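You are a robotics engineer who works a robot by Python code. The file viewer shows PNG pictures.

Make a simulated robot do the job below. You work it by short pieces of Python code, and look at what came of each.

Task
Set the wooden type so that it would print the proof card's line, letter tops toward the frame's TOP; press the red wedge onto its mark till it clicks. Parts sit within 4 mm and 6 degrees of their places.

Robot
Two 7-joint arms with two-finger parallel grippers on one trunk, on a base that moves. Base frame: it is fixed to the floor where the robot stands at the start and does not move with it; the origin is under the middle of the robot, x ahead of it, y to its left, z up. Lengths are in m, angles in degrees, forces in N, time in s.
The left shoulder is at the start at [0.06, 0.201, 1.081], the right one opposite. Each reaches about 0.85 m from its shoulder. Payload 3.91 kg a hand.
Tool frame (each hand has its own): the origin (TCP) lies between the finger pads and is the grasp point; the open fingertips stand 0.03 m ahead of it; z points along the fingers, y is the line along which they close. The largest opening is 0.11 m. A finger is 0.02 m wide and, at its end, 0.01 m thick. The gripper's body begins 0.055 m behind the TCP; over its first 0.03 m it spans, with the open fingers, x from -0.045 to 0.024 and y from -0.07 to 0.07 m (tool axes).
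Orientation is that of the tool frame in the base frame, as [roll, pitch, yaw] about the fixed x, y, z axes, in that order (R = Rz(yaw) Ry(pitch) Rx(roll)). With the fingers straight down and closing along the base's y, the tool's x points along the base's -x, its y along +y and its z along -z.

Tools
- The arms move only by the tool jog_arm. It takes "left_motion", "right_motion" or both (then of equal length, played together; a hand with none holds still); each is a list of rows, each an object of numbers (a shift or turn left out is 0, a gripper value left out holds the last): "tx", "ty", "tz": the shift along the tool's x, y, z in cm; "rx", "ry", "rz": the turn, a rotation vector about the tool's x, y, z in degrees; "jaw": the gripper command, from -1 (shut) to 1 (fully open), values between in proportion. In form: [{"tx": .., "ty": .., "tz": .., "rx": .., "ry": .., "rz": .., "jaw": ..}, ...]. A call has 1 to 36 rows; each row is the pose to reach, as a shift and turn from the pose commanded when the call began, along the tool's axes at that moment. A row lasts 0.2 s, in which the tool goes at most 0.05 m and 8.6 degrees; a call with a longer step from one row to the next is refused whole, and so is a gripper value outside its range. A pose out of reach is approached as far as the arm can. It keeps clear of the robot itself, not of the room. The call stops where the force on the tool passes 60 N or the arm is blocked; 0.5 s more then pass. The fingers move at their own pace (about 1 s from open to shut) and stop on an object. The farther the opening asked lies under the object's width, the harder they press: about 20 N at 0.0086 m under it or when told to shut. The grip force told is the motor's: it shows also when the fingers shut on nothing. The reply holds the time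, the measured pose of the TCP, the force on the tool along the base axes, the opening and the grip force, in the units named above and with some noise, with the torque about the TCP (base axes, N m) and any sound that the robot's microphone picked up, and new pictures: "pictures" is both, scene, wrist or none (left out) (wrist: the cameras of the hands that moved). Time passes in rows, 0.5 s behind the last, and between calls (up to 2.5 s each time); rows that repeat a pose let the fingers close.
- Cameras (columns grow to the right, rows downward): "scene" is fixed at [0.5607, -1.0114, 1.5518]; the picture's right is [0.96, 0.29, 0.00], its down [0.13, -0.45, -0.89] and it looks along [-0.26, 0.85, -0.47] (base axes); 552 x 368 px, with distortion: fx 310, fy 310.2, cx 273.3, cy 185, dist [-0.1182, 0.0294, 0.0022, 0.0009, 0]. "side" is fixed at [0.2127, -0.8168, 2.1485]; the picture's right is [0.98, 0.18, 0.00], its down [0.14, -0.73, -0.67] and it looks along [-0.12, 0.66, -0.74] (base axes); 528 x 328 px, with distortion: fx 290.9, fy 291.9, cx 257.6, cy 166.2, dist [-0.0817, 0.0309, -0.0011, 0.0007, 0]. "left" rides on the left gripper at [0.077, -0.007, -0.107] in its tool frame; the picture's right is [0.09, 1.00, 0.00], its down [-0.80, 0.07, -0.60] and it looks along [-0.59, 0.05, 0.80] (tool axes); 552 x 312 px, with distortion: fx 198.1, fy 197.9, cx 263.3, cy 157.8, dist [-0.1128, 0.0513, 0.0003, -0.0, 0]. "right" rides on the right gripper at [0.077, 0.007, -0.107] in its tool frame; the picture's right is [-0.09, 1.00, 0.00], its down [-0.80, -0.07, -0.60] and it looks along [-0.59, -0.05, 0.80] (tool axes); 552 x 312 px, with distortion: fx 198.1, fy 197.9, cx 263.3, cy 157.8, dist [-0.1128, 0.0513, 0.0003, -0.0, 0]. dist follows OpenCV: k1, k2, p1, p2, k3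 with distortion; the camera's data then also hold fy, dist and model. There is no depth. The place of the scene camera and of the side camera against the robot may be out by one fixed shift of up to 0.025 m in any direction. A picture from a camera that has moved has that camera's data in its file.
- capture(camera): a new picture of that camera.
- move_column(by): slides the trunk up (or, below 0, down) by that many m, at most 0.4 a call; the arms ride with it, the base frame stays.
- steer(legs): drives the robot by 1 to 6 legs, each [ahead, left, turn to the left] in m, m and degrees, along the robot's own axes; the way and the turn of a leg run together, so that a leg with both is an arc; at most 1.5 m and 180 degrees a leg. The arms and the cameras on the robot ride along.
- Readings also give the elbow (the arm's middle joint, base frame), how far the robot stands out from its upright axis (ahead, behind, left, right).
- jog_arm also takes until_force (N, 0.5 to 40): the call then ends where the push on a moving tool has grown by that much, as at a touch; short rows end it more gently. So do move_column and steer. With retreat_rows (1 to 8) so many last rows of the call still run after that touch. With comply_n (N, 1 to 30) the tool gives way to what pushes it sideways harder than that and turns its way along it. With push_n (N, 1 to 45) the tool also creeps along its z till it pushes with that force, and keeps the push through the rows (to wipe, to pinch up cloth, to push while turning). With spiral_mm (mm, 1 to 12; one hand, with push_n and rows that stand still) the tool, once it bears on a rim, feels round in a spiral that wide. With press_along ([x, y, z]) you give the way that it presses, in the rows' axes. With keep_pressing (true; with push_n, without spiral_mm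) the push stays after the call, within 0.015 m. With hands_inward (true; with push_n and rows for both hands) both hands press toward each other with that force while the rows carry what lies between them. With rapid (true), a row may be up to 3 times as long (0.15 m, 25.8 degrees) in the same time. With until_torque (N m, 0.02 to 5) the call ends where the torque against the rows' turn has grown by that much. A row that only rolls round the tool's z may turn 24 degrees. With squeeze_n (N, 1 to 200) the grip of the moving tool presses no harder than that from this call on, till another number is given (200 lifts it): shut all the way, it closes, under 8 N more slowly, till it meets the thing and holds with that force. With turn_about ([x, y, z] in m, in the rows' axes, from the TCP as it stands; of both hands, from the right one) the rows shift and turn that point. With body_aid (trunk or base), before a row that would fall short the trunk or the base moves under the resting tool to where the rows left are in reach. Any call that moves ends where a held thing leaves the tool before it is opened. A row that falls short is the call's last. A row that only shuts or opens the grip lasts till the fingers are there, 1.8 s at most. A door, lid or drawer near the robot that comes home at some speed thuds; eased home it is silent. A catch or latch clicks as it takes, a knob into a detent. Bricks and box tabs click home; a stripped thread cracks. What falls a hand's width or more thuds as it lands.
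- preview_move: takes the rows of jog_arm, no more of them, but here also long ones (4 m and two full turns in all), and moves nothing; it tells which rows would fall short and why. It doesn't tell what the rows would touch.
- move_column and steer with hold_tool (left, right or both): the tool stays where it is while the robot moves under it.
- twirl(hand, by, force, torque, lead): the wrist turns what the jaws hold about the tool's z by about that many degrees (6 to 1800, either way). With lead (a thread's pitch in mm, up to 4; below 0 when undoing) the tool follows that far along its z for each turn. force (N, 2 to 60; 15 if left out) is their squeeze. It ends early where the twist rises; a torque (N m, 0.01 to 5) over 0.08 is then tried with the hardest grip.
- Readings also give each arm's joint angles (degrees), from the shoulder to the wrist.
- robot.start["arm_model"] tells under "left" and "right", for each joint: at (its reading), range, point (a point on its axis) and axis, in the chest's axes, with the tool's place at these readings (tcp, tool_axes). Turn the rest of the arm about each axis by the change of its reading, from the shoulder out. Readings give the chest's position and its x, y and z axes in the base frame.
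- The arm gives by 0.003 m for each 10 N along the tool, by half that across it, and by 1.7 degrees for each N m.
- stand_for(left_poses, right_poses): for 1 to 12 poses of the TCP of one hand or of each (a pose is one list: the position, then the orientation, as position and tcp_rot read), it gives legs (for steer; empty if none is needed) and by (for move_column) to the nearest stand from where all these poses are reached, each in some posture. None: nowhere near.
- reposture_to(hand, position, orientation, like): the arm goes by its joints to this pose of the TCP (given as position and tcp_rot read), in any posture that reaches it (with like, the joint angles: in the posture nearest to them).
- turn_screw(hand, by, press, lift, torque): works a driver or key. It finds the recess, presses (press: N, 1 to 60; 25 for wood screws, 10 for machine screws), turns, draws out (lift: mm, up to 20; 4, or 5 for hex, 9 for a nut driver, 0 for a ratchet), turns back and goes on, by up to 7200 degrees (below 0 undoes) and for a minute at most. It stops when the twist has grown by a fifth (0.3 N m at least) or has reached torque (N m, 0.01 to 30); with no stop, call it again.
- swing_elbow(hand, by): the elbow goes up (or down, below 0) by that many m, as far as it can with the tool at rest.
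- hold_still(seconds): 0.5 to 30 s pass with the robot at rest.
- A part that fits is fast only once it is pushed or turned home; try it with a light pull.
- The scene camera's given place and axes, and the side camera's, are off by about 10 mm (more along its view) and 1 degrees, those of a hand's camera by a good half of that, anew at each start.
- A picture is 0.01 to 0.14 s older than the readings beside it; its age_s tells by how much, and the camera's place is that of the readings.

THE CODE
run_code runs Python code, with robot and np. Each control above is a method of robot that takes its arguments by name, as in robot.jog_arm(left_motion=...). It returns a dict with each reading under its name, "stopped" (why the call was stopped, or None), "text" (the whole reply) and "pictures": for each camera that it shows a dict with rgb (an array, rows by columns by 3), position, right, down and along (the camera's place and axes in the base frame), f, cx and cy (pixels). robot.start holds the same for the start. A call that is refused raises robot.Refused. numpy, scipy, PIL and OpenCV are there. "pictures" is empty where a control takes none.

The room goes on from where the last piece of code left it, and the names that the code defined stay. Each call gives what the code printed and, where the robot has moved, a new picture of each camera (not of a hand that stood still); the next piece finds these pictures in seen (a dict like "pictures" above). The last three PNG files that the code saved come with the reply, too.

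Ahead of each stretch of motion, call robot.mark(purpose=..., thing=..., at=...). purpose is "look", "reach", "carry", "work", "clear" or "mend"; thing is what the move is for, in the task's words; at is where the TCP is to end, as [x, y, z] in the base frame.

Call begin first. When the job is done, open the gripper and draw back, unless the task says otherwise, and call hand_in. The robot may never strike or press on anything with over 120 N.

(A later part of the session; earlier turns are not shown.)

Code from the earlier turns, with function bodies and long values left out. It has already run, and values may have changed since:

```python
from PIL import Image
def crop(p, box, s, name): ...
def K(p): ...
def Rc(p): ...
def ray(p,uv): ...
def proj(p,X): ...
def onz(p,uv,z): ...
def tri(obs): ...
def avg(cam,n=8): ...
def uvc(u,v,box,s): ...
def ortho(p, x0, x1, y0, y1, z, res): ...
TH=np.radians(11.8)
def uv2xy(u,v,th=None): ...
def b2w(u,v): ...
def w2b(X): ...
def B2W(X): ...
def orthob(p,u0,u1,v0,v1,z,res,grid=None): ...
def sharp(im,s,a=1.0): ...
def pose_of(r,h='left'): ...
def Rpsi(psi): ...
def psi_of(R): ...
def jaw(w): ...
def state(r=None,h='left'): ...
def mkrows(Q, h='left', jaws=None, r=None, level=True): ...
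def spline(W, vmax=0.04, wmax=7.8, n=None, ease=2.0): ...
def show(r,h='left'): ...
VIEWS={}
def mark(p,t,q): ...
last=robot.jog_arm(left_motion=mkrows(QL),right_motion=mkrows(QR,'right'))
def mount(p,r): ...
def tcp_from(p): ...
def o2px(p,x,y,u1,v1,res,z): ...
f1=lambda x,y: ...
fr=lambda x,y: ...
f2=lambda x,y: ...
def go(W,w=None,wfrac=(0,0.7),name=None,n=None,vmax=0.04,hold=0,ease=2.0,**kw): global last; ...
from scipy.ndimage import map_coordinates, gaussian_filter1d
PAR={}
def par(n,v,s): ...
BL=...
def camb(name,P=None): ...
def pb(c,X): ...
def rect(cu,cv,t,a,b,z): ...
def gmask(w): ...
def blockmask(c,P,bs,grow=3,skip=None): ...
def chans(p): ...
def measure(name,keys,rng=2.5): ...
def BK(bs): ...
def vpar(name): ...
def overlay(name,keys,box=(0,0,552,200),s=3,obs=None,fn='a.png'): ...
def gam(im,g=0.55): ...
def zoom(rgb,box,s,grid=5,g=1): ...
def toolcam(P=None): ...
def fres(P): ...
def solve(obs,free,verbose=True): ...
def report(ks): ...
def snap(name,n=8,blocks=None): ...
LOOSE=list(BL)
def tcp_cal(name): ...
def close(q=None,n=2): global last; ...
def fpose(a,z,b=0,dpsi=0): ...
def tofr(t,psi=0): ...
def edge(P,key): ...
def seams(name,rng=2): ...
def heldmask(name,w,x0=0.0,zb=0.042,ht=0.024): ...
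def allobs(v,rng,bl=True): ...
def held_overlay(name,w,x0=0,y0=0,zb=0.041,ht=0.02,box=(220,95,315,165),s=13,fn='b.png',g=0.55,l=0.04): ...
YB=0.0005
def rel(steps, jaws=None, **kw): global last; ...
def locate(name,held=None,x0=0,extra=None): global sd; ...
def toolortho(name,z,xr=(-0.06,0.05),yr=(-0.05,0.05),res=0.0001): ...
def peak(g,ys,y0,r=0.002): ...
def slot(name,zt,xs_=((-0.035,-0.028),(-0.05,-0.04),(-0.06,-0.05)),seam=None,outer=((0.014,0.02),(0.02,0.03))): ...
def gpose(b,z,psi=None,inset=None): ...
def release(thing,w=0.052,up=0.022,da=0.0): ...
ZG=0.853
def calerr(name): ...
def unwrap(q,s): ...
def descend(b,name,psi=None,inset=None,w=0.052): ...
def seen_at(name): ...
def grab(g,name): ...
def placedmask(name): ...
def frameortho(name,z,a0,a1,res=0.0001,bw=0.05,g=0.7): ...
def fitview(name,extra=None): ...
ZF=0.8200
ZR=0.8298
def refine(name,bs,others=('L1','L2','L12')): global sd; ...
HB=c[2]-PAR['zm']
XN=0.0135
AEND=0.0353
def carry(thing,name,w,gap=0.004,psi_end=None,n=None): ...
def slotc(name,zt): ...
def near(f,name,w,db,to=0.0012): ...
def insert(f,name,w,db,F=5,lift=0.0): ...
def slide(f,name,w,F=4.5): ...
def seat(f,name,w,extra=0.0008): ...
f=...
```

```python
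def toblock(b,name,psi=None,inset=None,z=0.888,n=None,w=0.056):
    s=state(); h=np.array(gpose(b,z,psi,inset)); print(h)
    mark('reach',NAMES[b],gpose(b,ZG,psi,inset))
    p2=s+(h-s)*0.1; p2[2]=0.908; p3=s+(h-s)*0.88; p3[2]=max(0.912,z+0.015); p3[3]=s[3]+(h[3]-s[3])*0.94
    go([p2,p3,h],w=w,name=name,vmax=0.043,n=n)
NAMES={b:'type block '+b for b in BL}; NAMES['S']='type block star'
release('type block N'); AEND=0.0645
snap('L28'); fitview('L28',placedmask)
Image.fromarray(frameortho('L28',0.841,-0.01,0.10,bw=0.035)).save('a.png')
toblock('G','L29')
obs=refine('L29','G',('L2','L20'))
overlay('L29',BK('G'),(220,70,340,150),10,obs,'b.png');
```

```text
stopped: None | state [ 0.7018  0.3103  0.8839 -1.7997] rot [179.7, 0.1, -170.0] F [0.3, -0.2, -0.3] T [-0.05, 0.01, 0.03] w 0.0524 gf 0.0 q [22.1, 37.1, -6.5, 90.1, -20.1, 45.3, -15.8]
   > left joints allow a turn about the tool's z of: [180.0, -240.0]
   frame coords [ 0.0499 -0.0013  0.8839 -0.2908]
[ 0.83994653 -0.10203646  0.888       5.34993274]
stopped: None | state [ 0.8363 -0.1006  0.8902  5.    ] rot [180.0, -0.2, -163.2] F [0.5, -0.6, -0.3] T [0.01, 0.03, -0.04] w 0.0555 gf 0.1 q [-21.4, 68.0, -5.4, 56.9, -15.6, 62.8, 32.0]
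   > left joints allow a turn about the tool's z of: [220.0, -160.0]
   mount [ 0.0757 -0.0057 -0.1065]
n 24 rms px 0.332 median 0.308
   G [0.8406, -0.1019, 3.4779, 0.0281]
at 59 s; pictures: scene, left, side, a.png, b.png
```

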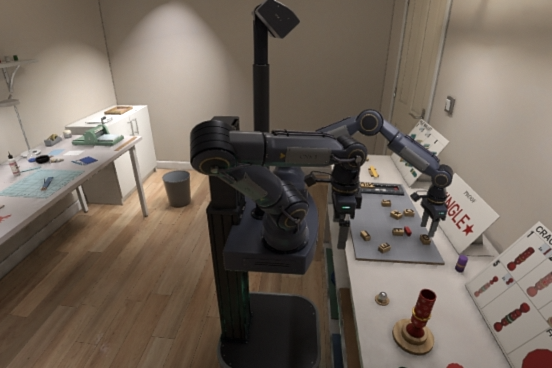

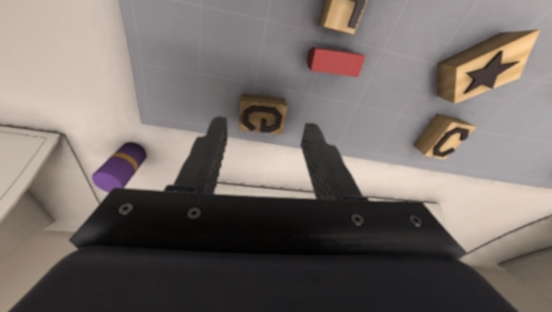

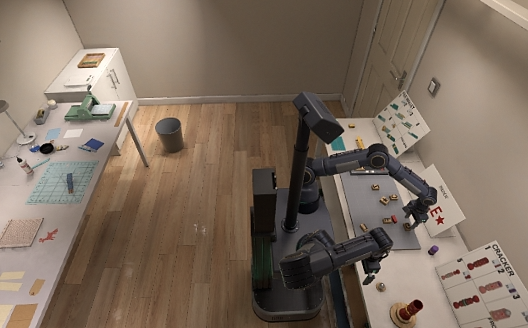

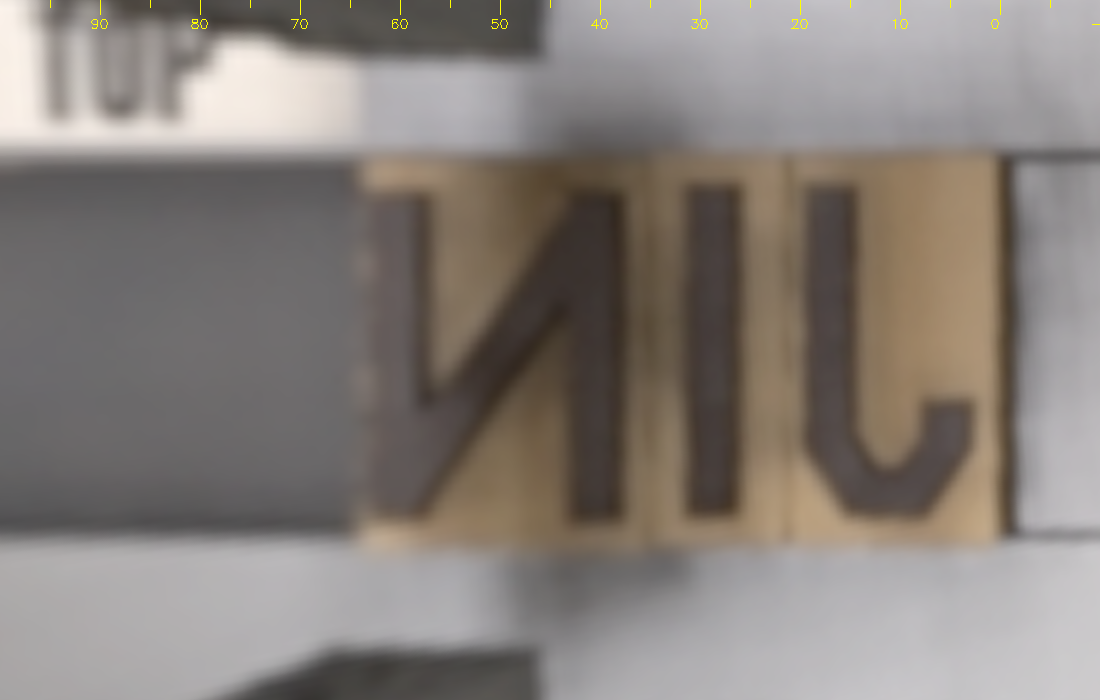

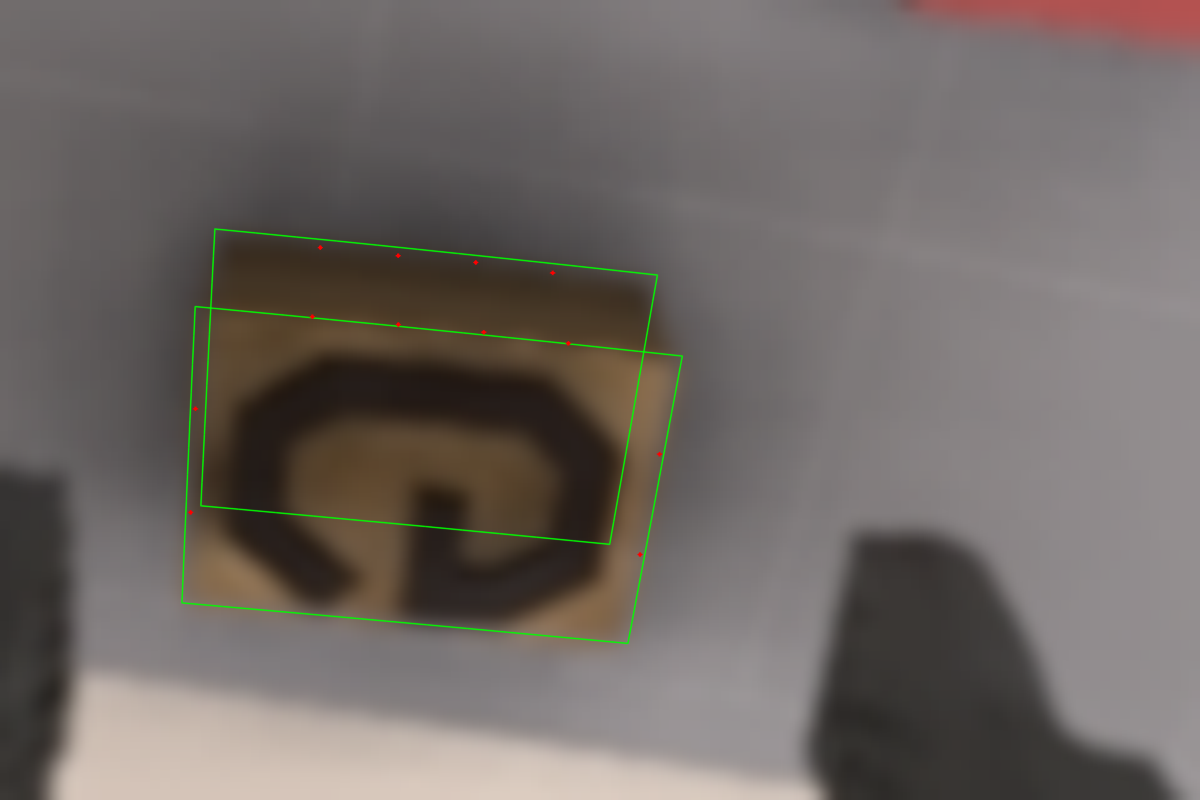

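```python
AEND=0.0643
g=descend('G','L29',inset=0.0146); print(g)
grab(g,'L30')
LOOSE.remove('G'); c=seen_at('L31'); HB=c[2]-PAR['zm']
def inset_now(b,c,psi=None):
    g0=gpose(b,0,psi); return PAR[b+'w']/2+(c[0]-g0[0])*np.cos(np.radians(c[3]))+(c[1]-g0[1])*np.sin(np.radians(c[3]))
XN=inset_now('G',c)-0.0003; print('XN',XN,'HB',HB)
held_overlay('L31',0.029,XN-0.0145,YB,zb=HB,fn='b.png')
if abs(last['left_grip_width']-0.0394)<0.001:
    f=carry('type block G','L32',0.029); slotc('L32',f[2]);
```

```text
stopped: None | state [ 0.8424 -0.1016  0.8513  3.4995] rot [-179.7, 0.2, -164.7] F [-0.3, -0.5, 0.0] T [-0.01, 0.01, 0.05] w 0.0526 gf 0.1 q [-20.0, 72.2, -5.3, 55.5, -16.1, 59.4, 30.4]
   > left joints allow a turn about the tool's z of: [220.0, -160.0]
[np.float64(0.8411920063686349), np.float64(-0.10186081393211249), 0.853, np.float64(3.4778564517484587)]
   seen [ 0.8423 -0.1014  0.8526] 3.57 n 118
   corr [-0.0011 -0.0005  0.0004 -0.0904]
stopped: None | state [ 0.84   -0.1026  0.8534  3.6   ] rot [-180.0, -0.1, -164.6] F [0.5, -0.2, -0.2] T [-0.03, -0.02, -0.01] w 0.0394 gf 19.9 q [-20.2, 72.2, -5.3, 55.4, -16.0, 59.8, 30.5]
   > left joints allow a turn about the tool's z of: [220.0, -160.0]
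   seen [ 0.8413 -0.1021  0.853 ] 3.61 n 119
XN 0.014348962550064242 HB 0.042647419024045785
stopped: None | state [ 0.7355  0.3114  0.8784 -1.4997] rot [179.7, 0.1, -169.7] F [1.1, 0.2, 0.2] T [-0.01, 0.01, 0.01] w 0.0394 gf 20.4 q [21.1, 41.9, -6.2, 82.4, -19.0, 48.3, -15.4]
   > left joints allow a turn about the tool's z of: [180.0, -240.0]
   seen at [8.330e-02 6.000e-04 8.767e-01 7.990e-02] n 102 tilt [-0.38 -0.12  0.  ]
   slot centre, width (mm): [('in', -0.035, -0.0, 41.0), ('in', -0.05, -0.05, 41.1), ('in', -0.06, -0.0, 41.0), ('out', 0.014, -0.3, 79.4), ('out', 0.02, -0.35, 79.5)]
   above rim (mm) 4.2 gap (mm) 4.6
   slot outer [[-0.3, 79.4], [-0.35, 79.5], [-0.3, 79.6]] inner -0.05 41.1
at 65 s; pictures: scene, left, side, b.png, a.png
```

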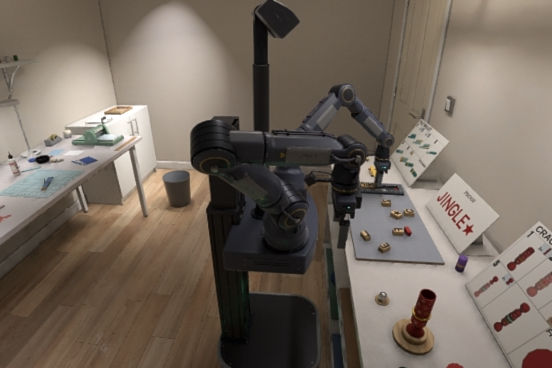

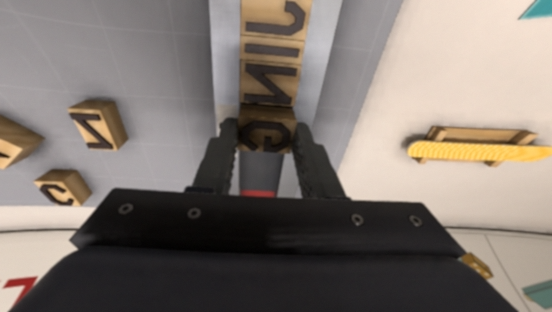

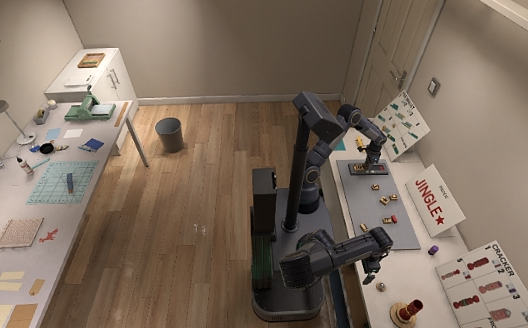

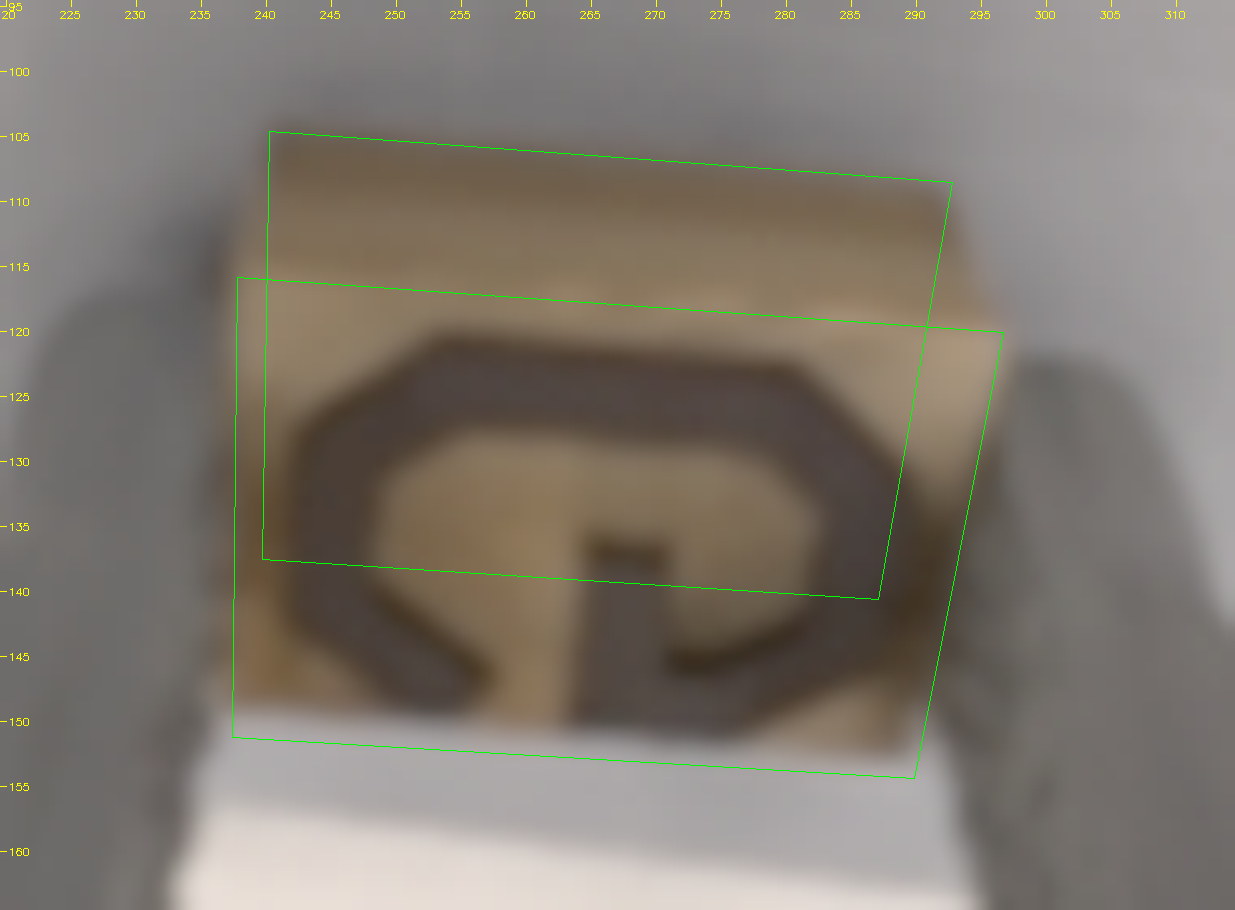

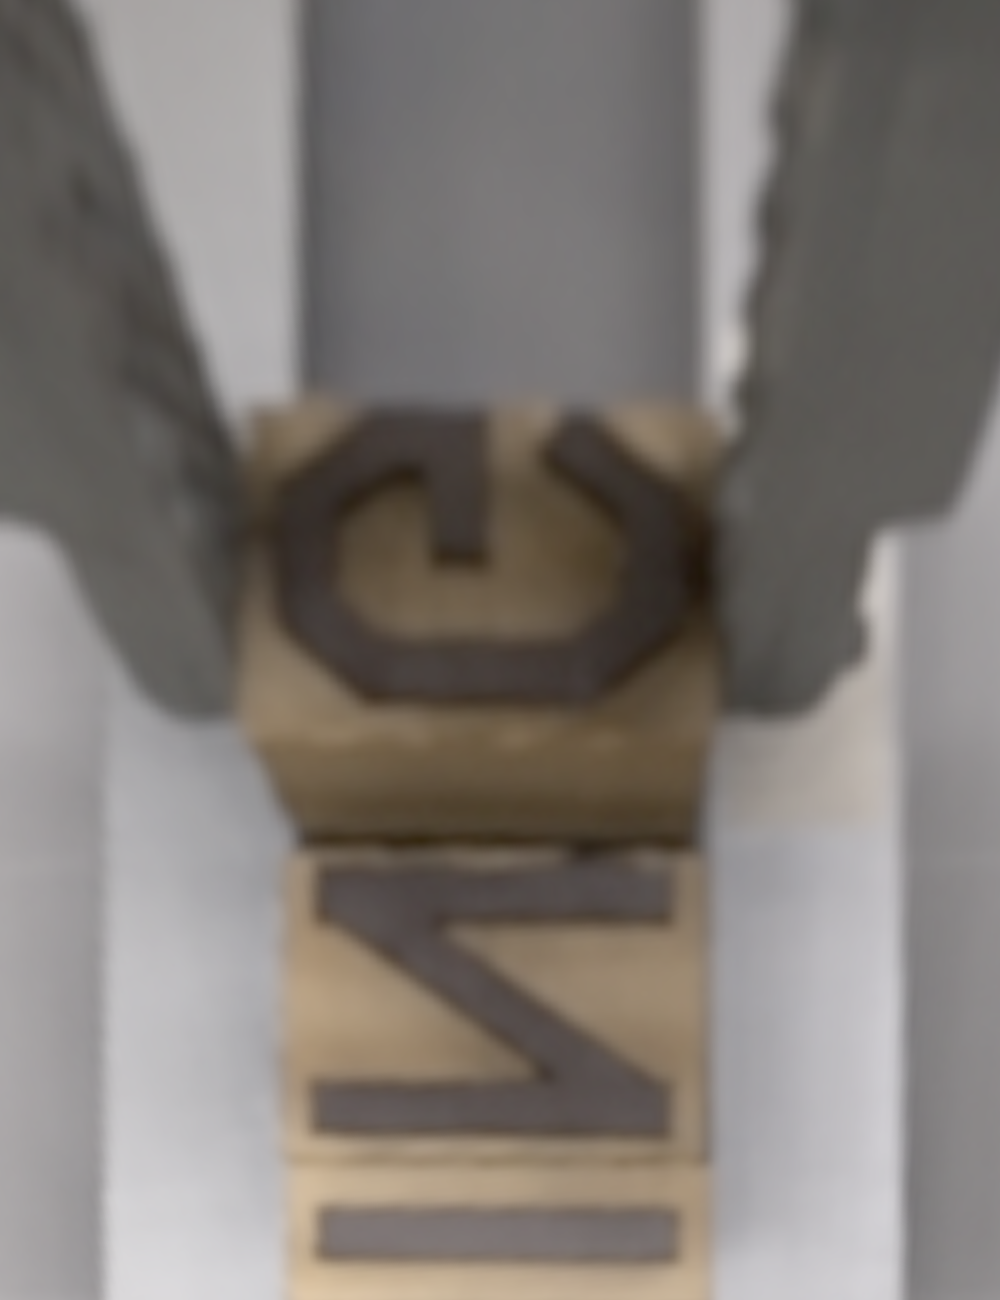

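```python
f,o,i=near(f,'L33',0.028,0.0003)
yc=0.5*(np.median(o[:,0])+i); print('yc',yc)
f=insert(f,'L34',0.028,yc-0.0003,F=6)
```

```text
stopped: None | state [ 0.7349  0.3117  0.8729 -1.4997] rot [179.7, 0.1, -169.7] F [-0.4, 0.4, 0.4] T [0.0, 0.0, -0.04] w 0.0394 gf 19.6 q [21.1, 42.2, -6.3, 82.4, -19.0, 48.0, -15.4]
   > left joints allow a turn about the tool's z of: [180.0, -240.0]
   frame coords [0.083  0.0009 0.8729 0.0092]
   seen at [8.330e-02 2.000e-04 8.743e-01 7.470e-02] n 100 tilt [-0.39 -0.09  0.  ]
   slot outer [[0.15, 79.5], [0.2, 79.6], [0.15, 79.7]] inner 0.55 40.9
   above rim (mm) 1.9 gap (mm) 4.6
yc 0.0003499999999985806
   rows 8 db 0.0 dz -0.0095 da -0.0076
stopped: None | state [ 0.7312  0.3112  0.8649 -1.4983] rot [179.6, 0.5, -169.7] F [5.8, 2.4, -0.1] T [0.05, -0.11, 0.07] w 0.0394 gf 19.6 q [21.6, 42.4, -6.5, 83.9, -19.2, 45.7, -15.3]
   > left joints allow a turn about the tool's z of: [180.0, -240.0]
   frame coords [7.930e-02 3.000e-04 8.649e-01 1.070e-02]
   seen at [7.940e-02 3.000e-04 8.646e-01 1.321e-01] n 96 tilt [-0.38 -0.44 -0.  ]
   slot outer [[0.05, 79.1], [0.05, 79.3], [0.1, 79.4]] inner 0.25 40.7
   depth left (mm) 1.9 gap (mm) 0.8
at 68 s; pictures: scene, left, side, a.png
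```

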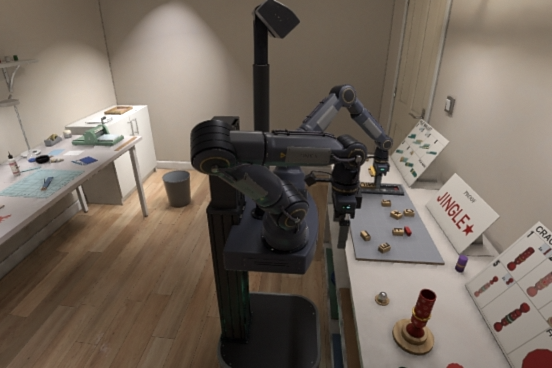

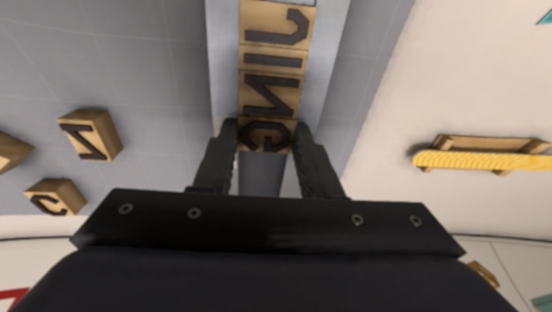

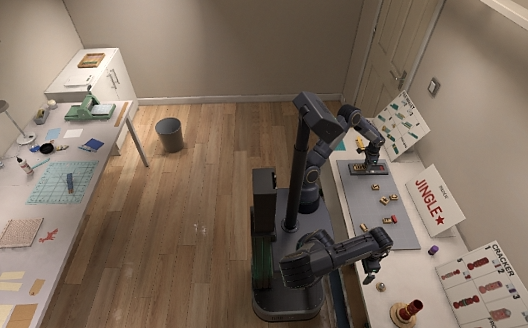

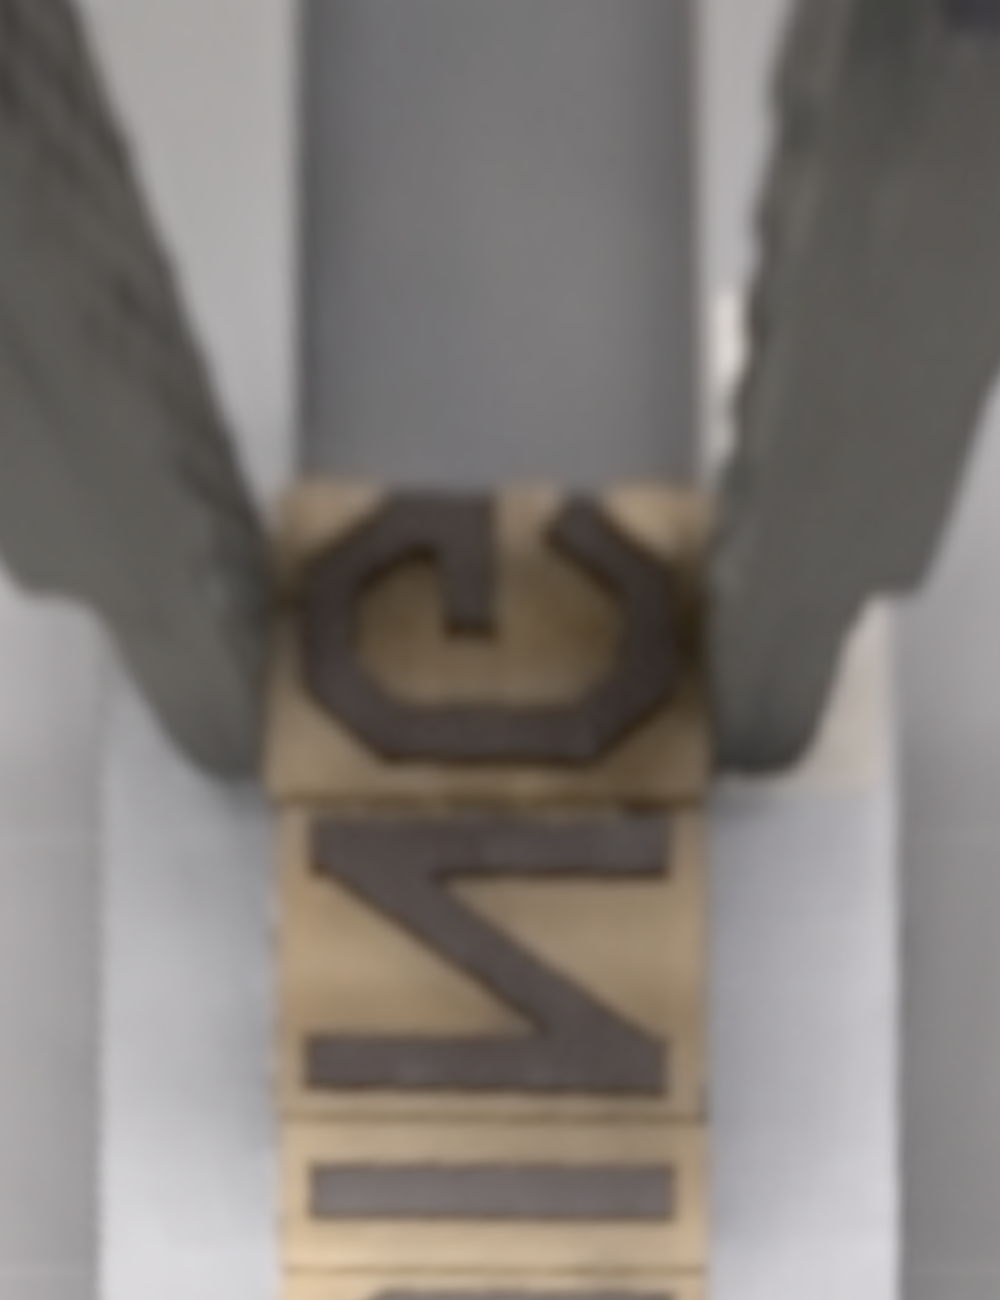

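```python
def seat(f,name,w,extra=0.0008,back=None):
    d=f[2]-HB-ZF+extra
    if back is None:
        Fa=np.array(last['left_force'])@np.array([np.cos(TH-0.026),np.sin(TH-0.026),0]); back=float(np.clip((Fa-2)*0.0003,0,0.0015))
    rel([(back,0,-d*0.55,0),(back,0,-d,0)])
    f=locate(name,w,XN-w/2,placedmask); print('   depth left (mm)',round((f[2]-HB-ZF)*1000,1),'gap (mm)',round((f[0]-XN-AEND)*1000,1))
    return f
f=seat(f,'L35',0.028)
if f[2]-HB-ZF<0.0012:
    release('type block G'); AEND=0.0925
    snap('L36'); fitview('L36',placedmask)
    Image.fromarray(frameortho('L36',0.841,0.0,0.125,bw=0.035)).save('a.png')
    s=state(); h=np.array(gpose('L',0.888,-159,0.0122)); p2=s+(h-s)*0.1; p2[2]=0.908; p3=s+(h-s)*0.88; p3[2]=0.912
    print(robot.preview_move(left_motion=mkrows(spline([s,p2,p3,h],vmax=0.043)))['text'])
    toblock('L','L37',-159,0.0122)
    obs=refine('L37','LE',('L1','L12'))
    overlay('L37',BK('LE'),(200,0,400,150),6,obs,'b.png');
```

```text
stopped: None | state [ 0.7319  0.3112  0.8621 -1.399 ] rot [179.7, 0.4, -169.6] F [1.8, 0.5, 0.8] T [-0.04, 0.01, 0.03] w 0.0394 gf 19.6 q [21.7, 42.9, -6.5, 83.6, -19.1, 45.7, -15.4]
   > left joints allow a turn about the tool's z of: [180.0, -240.0]
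   frame coords [8.000e-02 3.000e-04 8.621e-01 1.100e-01]
   seen at [7.920e-02 6.000e-04 8.622e-01 2.167e-01] n 92 tilt [-0.29 -0.33 -0.  ]
   depth left (mm) -0.5 gap (mm) 0.5
stopped: None | state [ 0.7313  0.3099  0.8829 -1.4995] rot [179.8, 0.3, -169.7] F [-0.5, 0.2, -1.1] T [0.01, -0.03, 0.0] w 0.0523 gf 0.1 q [21.0, 40.5, -6.3, 83.7, -18.8, 48.3, -15.5]
   > left joints allow a turn about the tool's z of: [180.0, -240.0]
   frame coords [ 0.0795 -0.001   0.8829  0.0094]
every row is in reach
[ 6.07993652e-01 -9.55715872e-02  8.88000000e-01 -1.59112155e+02]
stopped: None | state [ 6.055e-01 -9.440e-02  8.891e-01 -1.593e+02] rot [-179.9, 0.0, 32.5] F [-0.3, -0.3, -0.2] T [0.03, -0.01, -0.02] w 0.0555 gf 0.1 q [-9.6, 48.4, 25.8, 113.2, -53.8, 47.4, -83.9]
   > left joints allow a turn about the tool's z of: [100.0, -350.0]
   mount [ 0.077  -0.0072 -0.1071]
n 52 rms px 0.257 median 0.151
   L [0.6081, -0.0955, 20.7081, 0.0233]
   E [0.6661, -0.1661, -57.5012, 0.024]
at 76 s; pictures: scene, left, side, a.png, b.png
```

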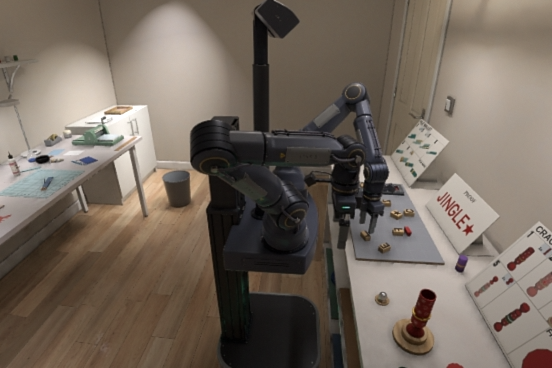

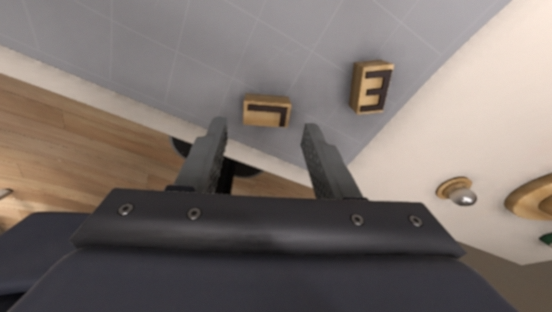

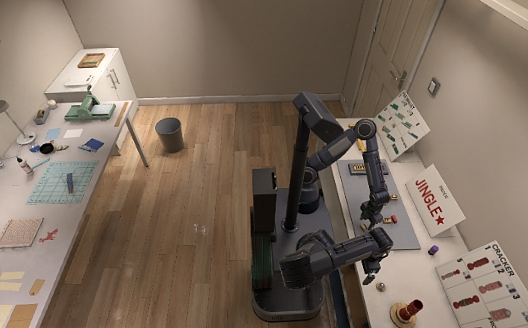

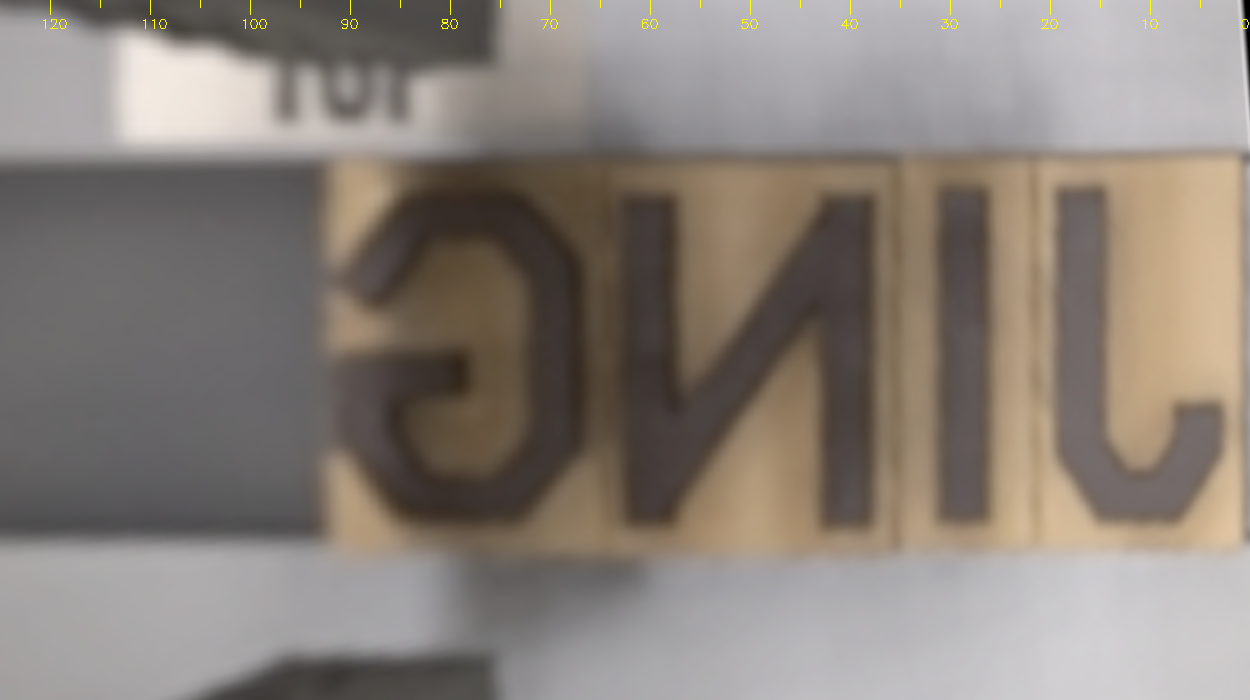

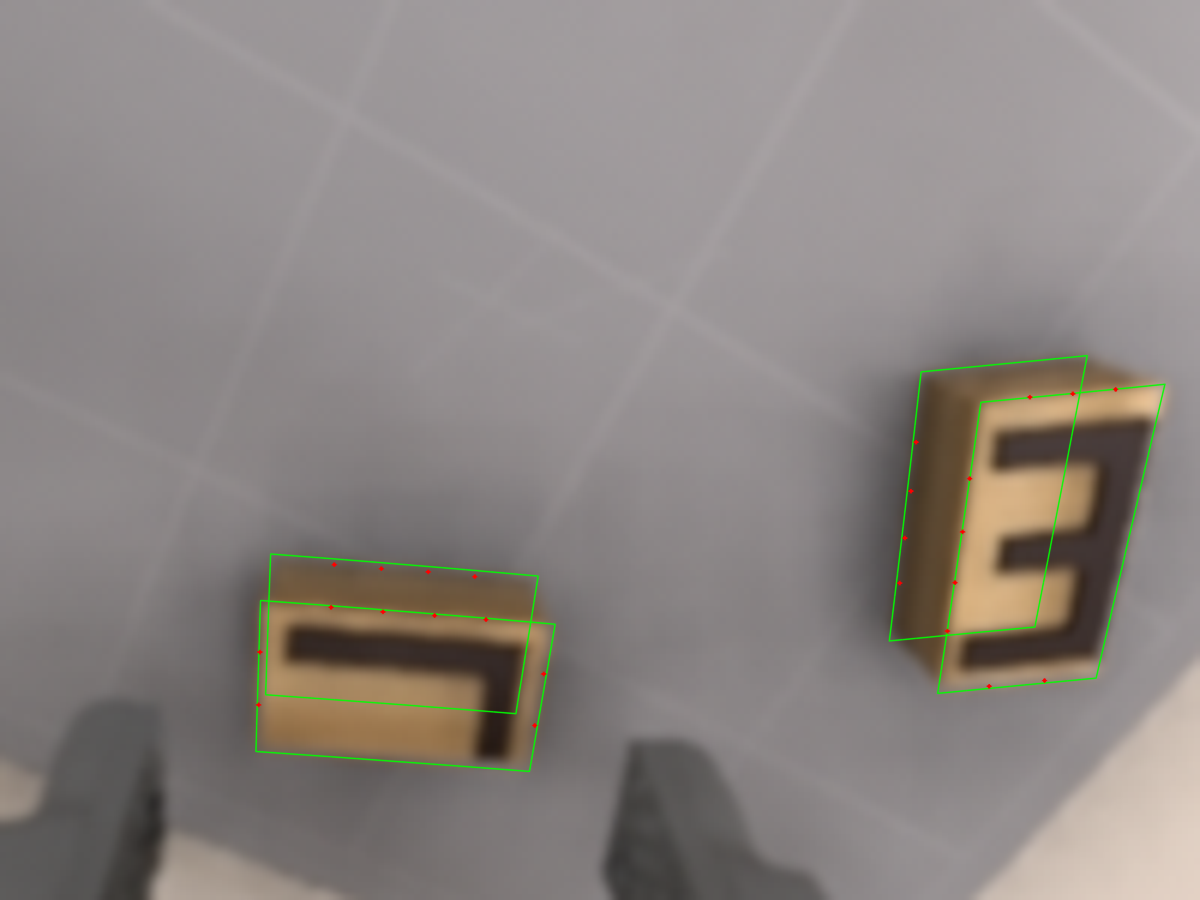

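```python
AEND=0.0927
g=descend('L','L37',psi=-159,inset=0.0122); print(g)
grab(g,'L38')
LOOSE.remove('L'); c=seen_at('L39'); HB=c[2]-PAR['zm']
XN=inset_now('L',c,-159); print('XN',XN,'HB',HB)
held_overlay('L39',0.023,XN-0.0115,YB,zb=HB,fn='b.png')
if abs(last['left_grip_width']-0.0394)<0.001:
    f=carry('type block L','L40',0.023); slotc('L40',f[2]);
```

```text
stopped: None | state [ 6.072000e-01 -9.360000e-02  8.528000e-01 -1.593002e+02] rot [-179.8, 0.1, 32.5] F [-0.5, 0.5, 0.4] T [0.0, 0.03, 0.0] w 0.0526 gf 0.0 q [-10.3, 53.4, 21.9, 112.8, -58.5, 43.0, -80.9]
   > left joints allow a turn about the tool's z of: [100.0, -360.0]
[np.float64(0.6076110046864177), np.float64(-0.09568677458849777), 0.853, np.float64(-159.2919024407771)]
   seen [ 0.6053 -0.0935  0.8529] -158.97 n 48
   corr [ 2.300e-03 -2.200e-03  1.000e-04 -3.198e-01]
stopped: None | state [ 6.093000e-01 -9.780000e-02  8.523000e-01 -1.596998e+02] rot [179.8, 0.1, 32.1] F [0.5, 0.3, 0.1] T [-0.01, 0.0, 0.0] w 0.0392 gf 19.9 q [-10.4, 53.6, 22.2, 112.2, -58.4, 43.1, -81.6]
   > left joints allow a turn about the tool's z of: [100.0, -350.0]
   seen [ 0.611  -0.0968  0.8528] -159.61 n 109
XN 0.009376590098285445 HB 0.0423739372052474
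stopped: None | state [ 0.7582  0.3125  0.8764 -1.4998] rot [179.9, 0.2, -169.7] F [-0.1, 0.6, 1.1] T [0.0, 0.03, 0.02] w 0.0392 gf 20.8 q [20.1, 45.0, -6.6, 76.6, -17.6, 51.1, -16.0]
   > left joints allow a turn about the tool's z of: [180.0, -230.0]
   seen at [0.1066 0.0021 0.8765 0.1329] n 91 tilt [-0.27 -0.11  0.  ]
   slot centre, width (mm): [('in', -0.035, -1.05, 40.5), ('in', -0.05, -1.3, 41.0), ('in', -0.06, -1.3, 41.0), ('out', 0.014, -1.5, 79.4), ('out', 0.02, -1.6, 79.6)]
   above rim (mm) 4.4 gap (mm) 4.5
   slot outer [[-1.5, 79.4], [-1.6, 79.6], [-1.45, 79.7]] inner -1.3 41.0
at 84 s; pictures: scene, left, side, b.png, a.png
```

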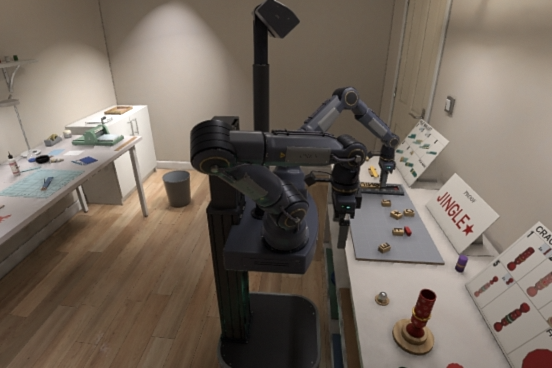

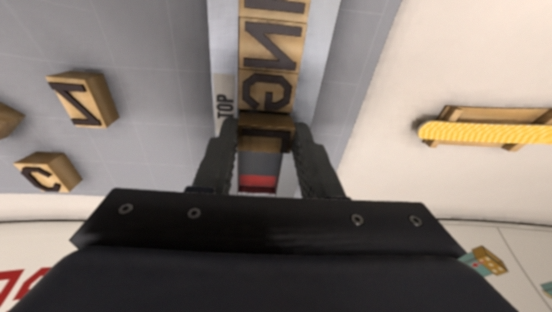

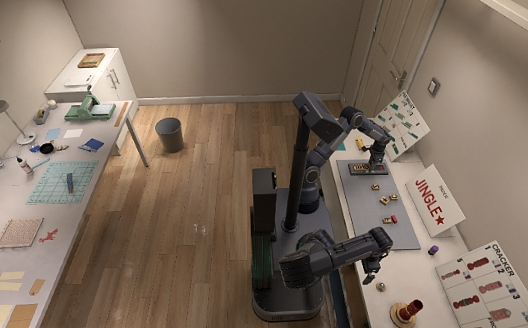

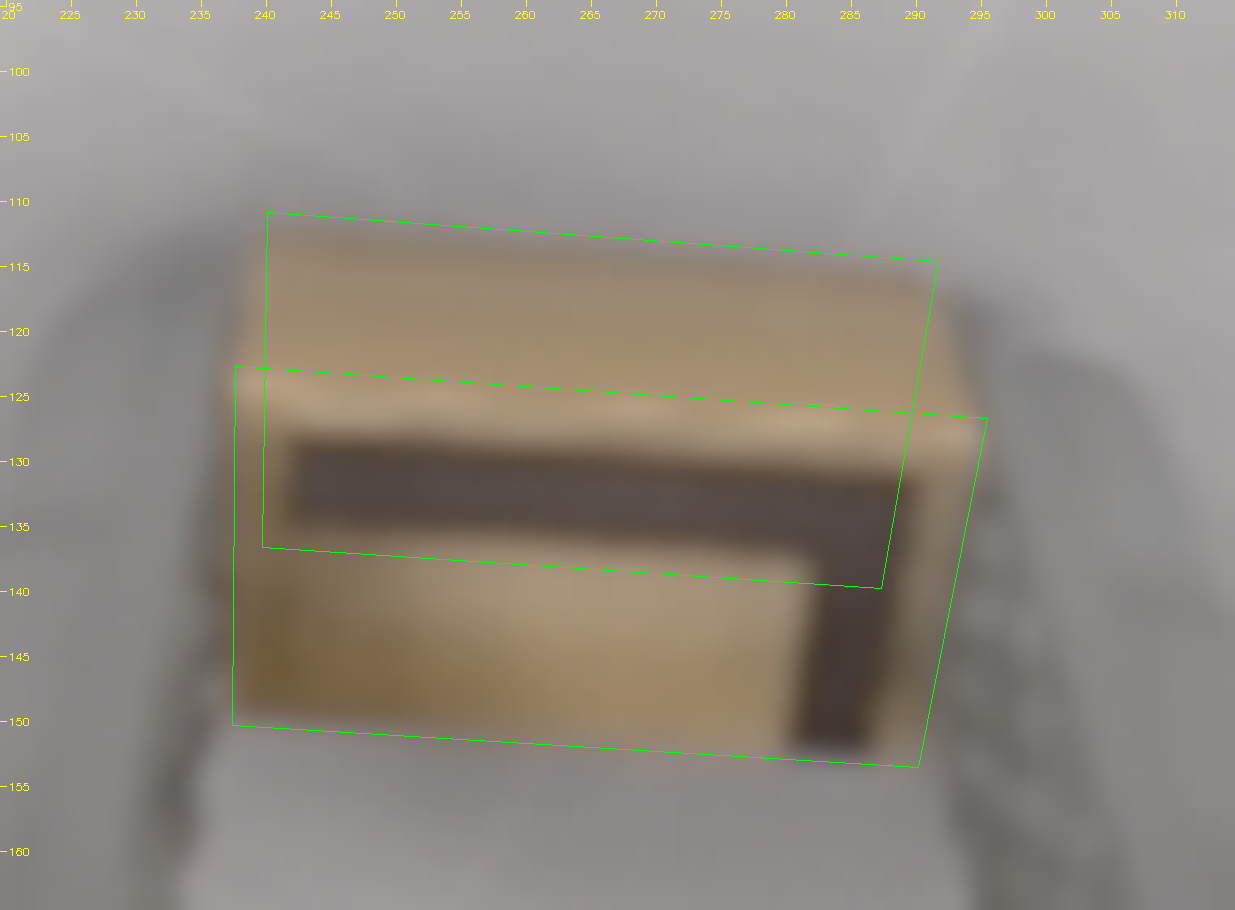

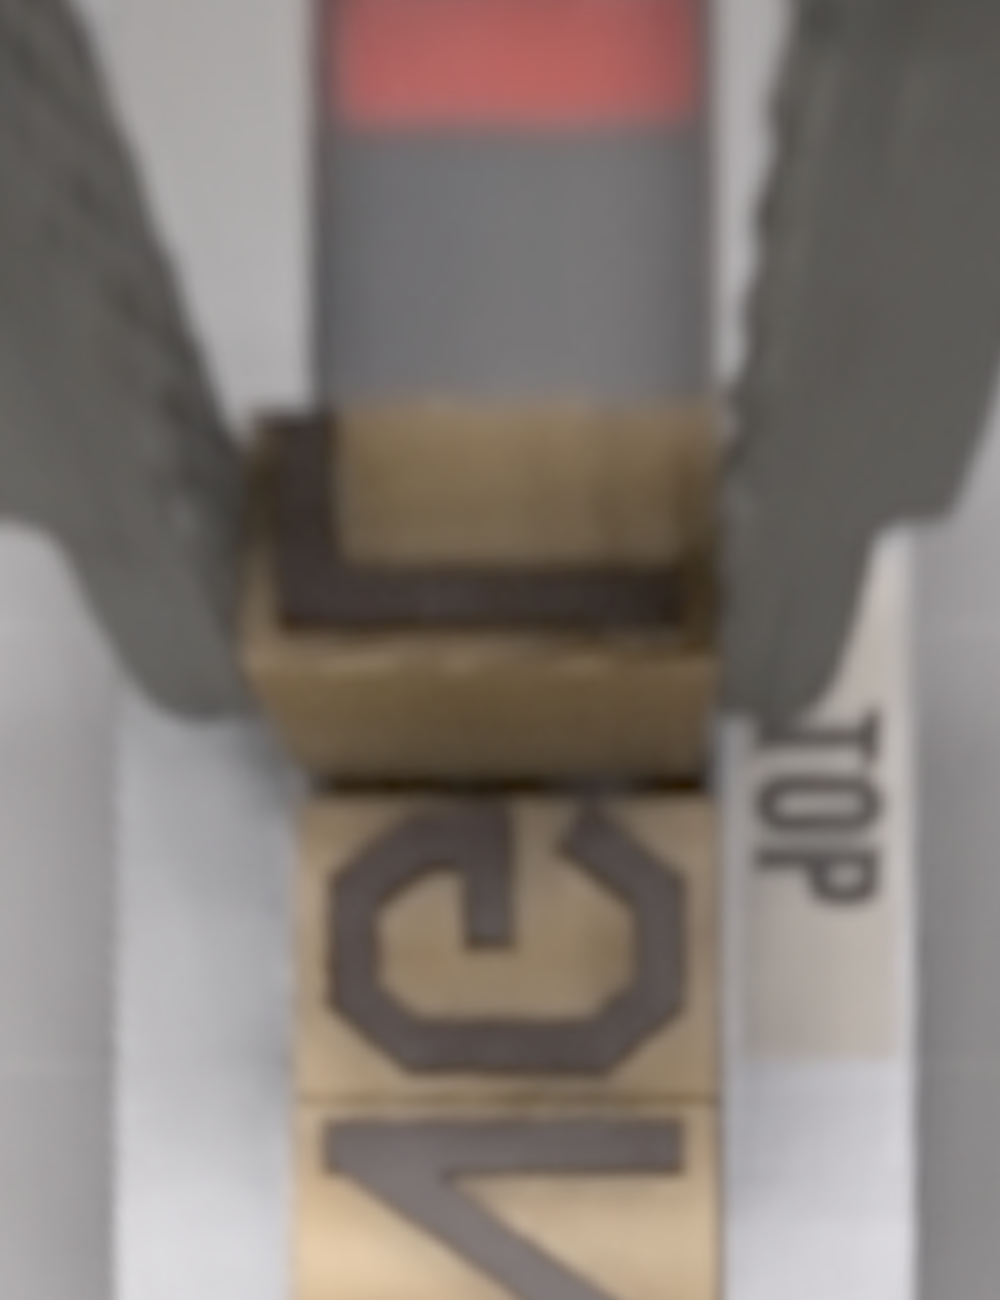

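```python
XN=0.009
f,o,i=near(f,'L41',0.023,-0.0012)
yc=0.5*(np.median(o[:,0])+i); print('yc',yc)
AEND+=0.0012
f=insert(f,'L42',0.023,yc-0.0003,F=5)
AEND-=0.0012
```

```text
stopped: None | state [ 0.7593  0.3106  0.8735 -1.4998] rot [179.9, 0.2, -169.7] F [-0.1, -0.3, -0.1] T [-0.03, -0.03, -0.01] w 0.0392 gf 20.7 q [20.1, 45.3, -6.6, 76.7, -17.6, 50.7, -15.9]
   > left joints allow a turn about the tool's z of: [180.0, -230.0]
   frame coords [1.074e-01 4.000e-04 8.735e-01 9.100e-03]
   seen at [0.1064 0.001  0.8738 0.0647] n 91 tilt [-0.27 -0.23  0.  ]
   slot outer [[-0.5, 79.4], [-0.5, 79.6], [-0.5, 79.6]] inner -0.2 41.0
   above rim (mm) 1.7 gap (mm) 4.7
yc -0.00035000000000143944
   rows 9 db -0.0007 dz -0.0093 da -0.0065
stopped: stopped in row 4 (left hand): the force on the tool changed by as much as was asked; the commanded pose now lies on the row's line, as far along as the tool got | state [ 0.758   0.3103  0.8719 -1.4995] rot [179.7, 0.2, -169.7] F [-1.0, 2.6, -1.0] T [0.1, 0.05, 0.05] w 0.0392 gf 20.0 q [19.9, 45.3, -6.8, 77.2, -17.8, 50.1, -15.5]
   > left joints allow a turn about the tool's z of: [180.0, -230.0]
   > stopped in row 4 (left hand): the force on the tool changed by as much as was asked; the commanded pose now lies on the row's line, as far along as the tool got
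   frame coords [1.061e-01 1.000e-04 8.719e-01 9.400e-03]
   seen at [1.059e-01 2.000e-04 8.716e-01 1.493e-01] n 91 tilt [-0.48 -0.21 -0.  ]
   slot outer [[0.3, 79.4], [0.3, 79.6], [0.3, 79.6]] inner 0.55 40.9
   depth left (mm) 9.3 gap (mm) 3.0
at 86 s; pictures: scene, left, side, a.png
```

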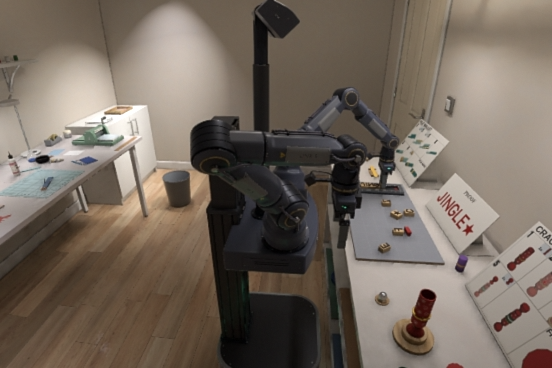

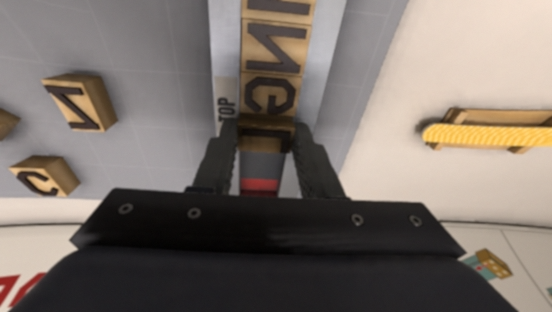

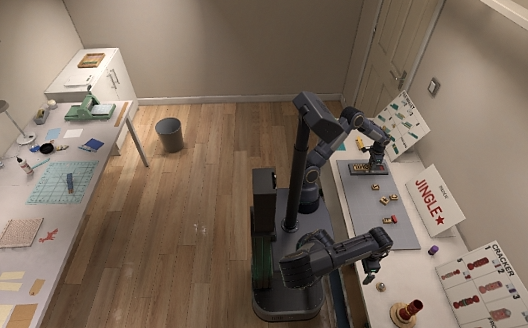

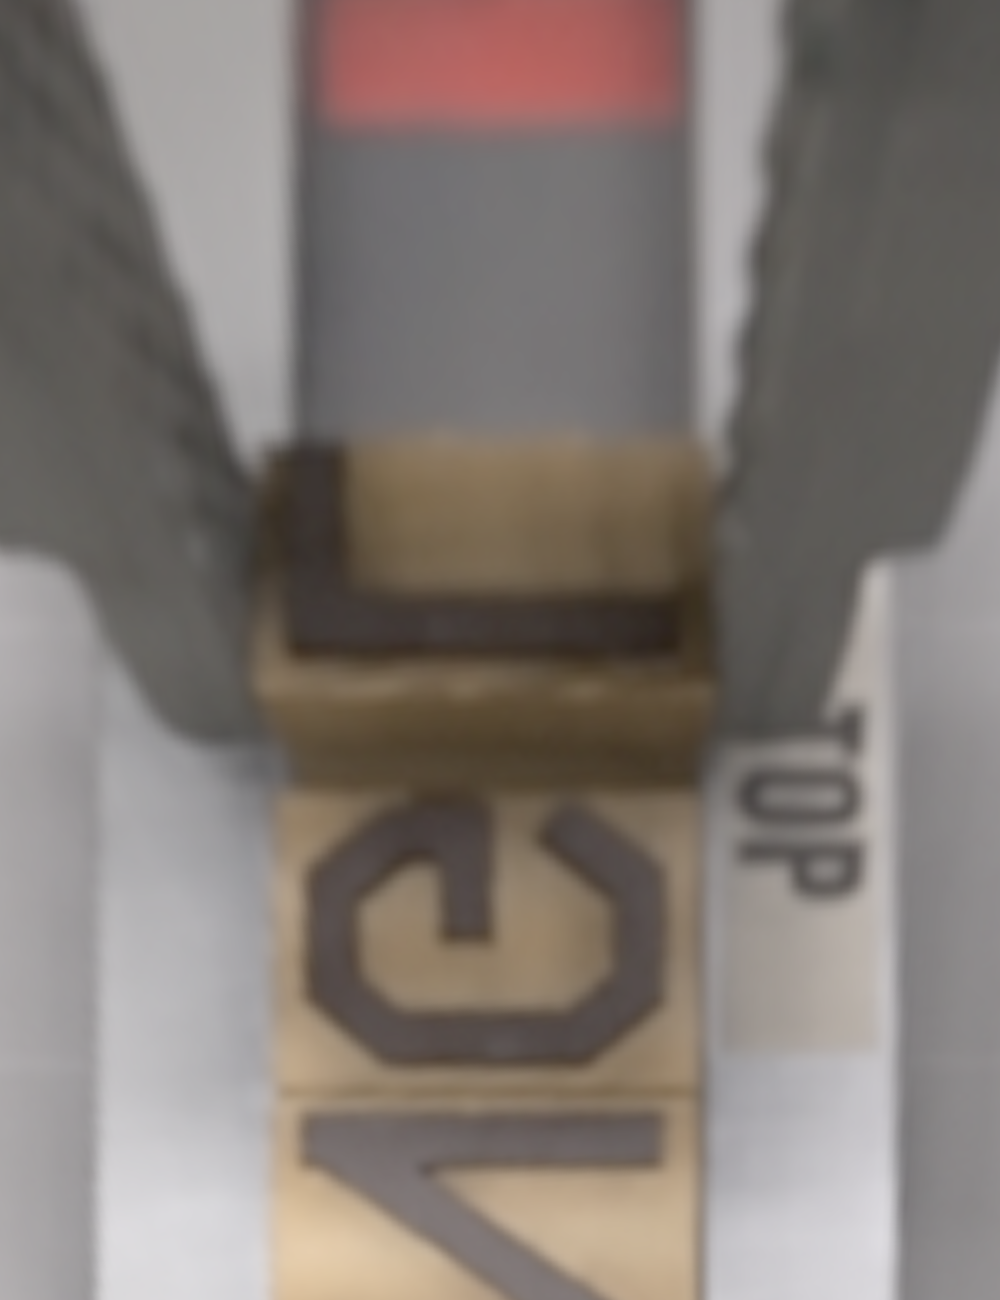

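```python
AEND+=0.0012
f=insert(f,'L43',0.023,0.0007,F=6)
AEND-=0.0012
```

```text
rows 8 db 0.0007 dz -0.0071 da -0.006
stopped: None | state [ 0.7528  0.3108  0.865  -1.5998] rot [179.9, 0.2, -169.8] F [1.1, 1.8, -0.5] T [0.06, -0.03, -0.03] w 0.0392 gf 19.5 q [20.5, 45.5, -6.8, 78.1, -17.7, 48.9, -15.9]
   > left joints allow a turn about the tool's z of: [180.0, -230.0]
   frame coords [ 1.009e-01  5.000e-04  8.650e-01 -9.090e-02]
   seen at [1.018e-01 3.000e-04 8.648e-01 6.470e-02] n 86 tilt [-0.23 -0.18 -0.  ]
   slot outer [[0.3, 79.4], [0.25, 79.5], [0.3, 79.6]] inner 0.6 41.0
   depth left (mm) 2.4 gap (mm) -1.1
at 88 s; pictures: scene, left, side, a.png
```

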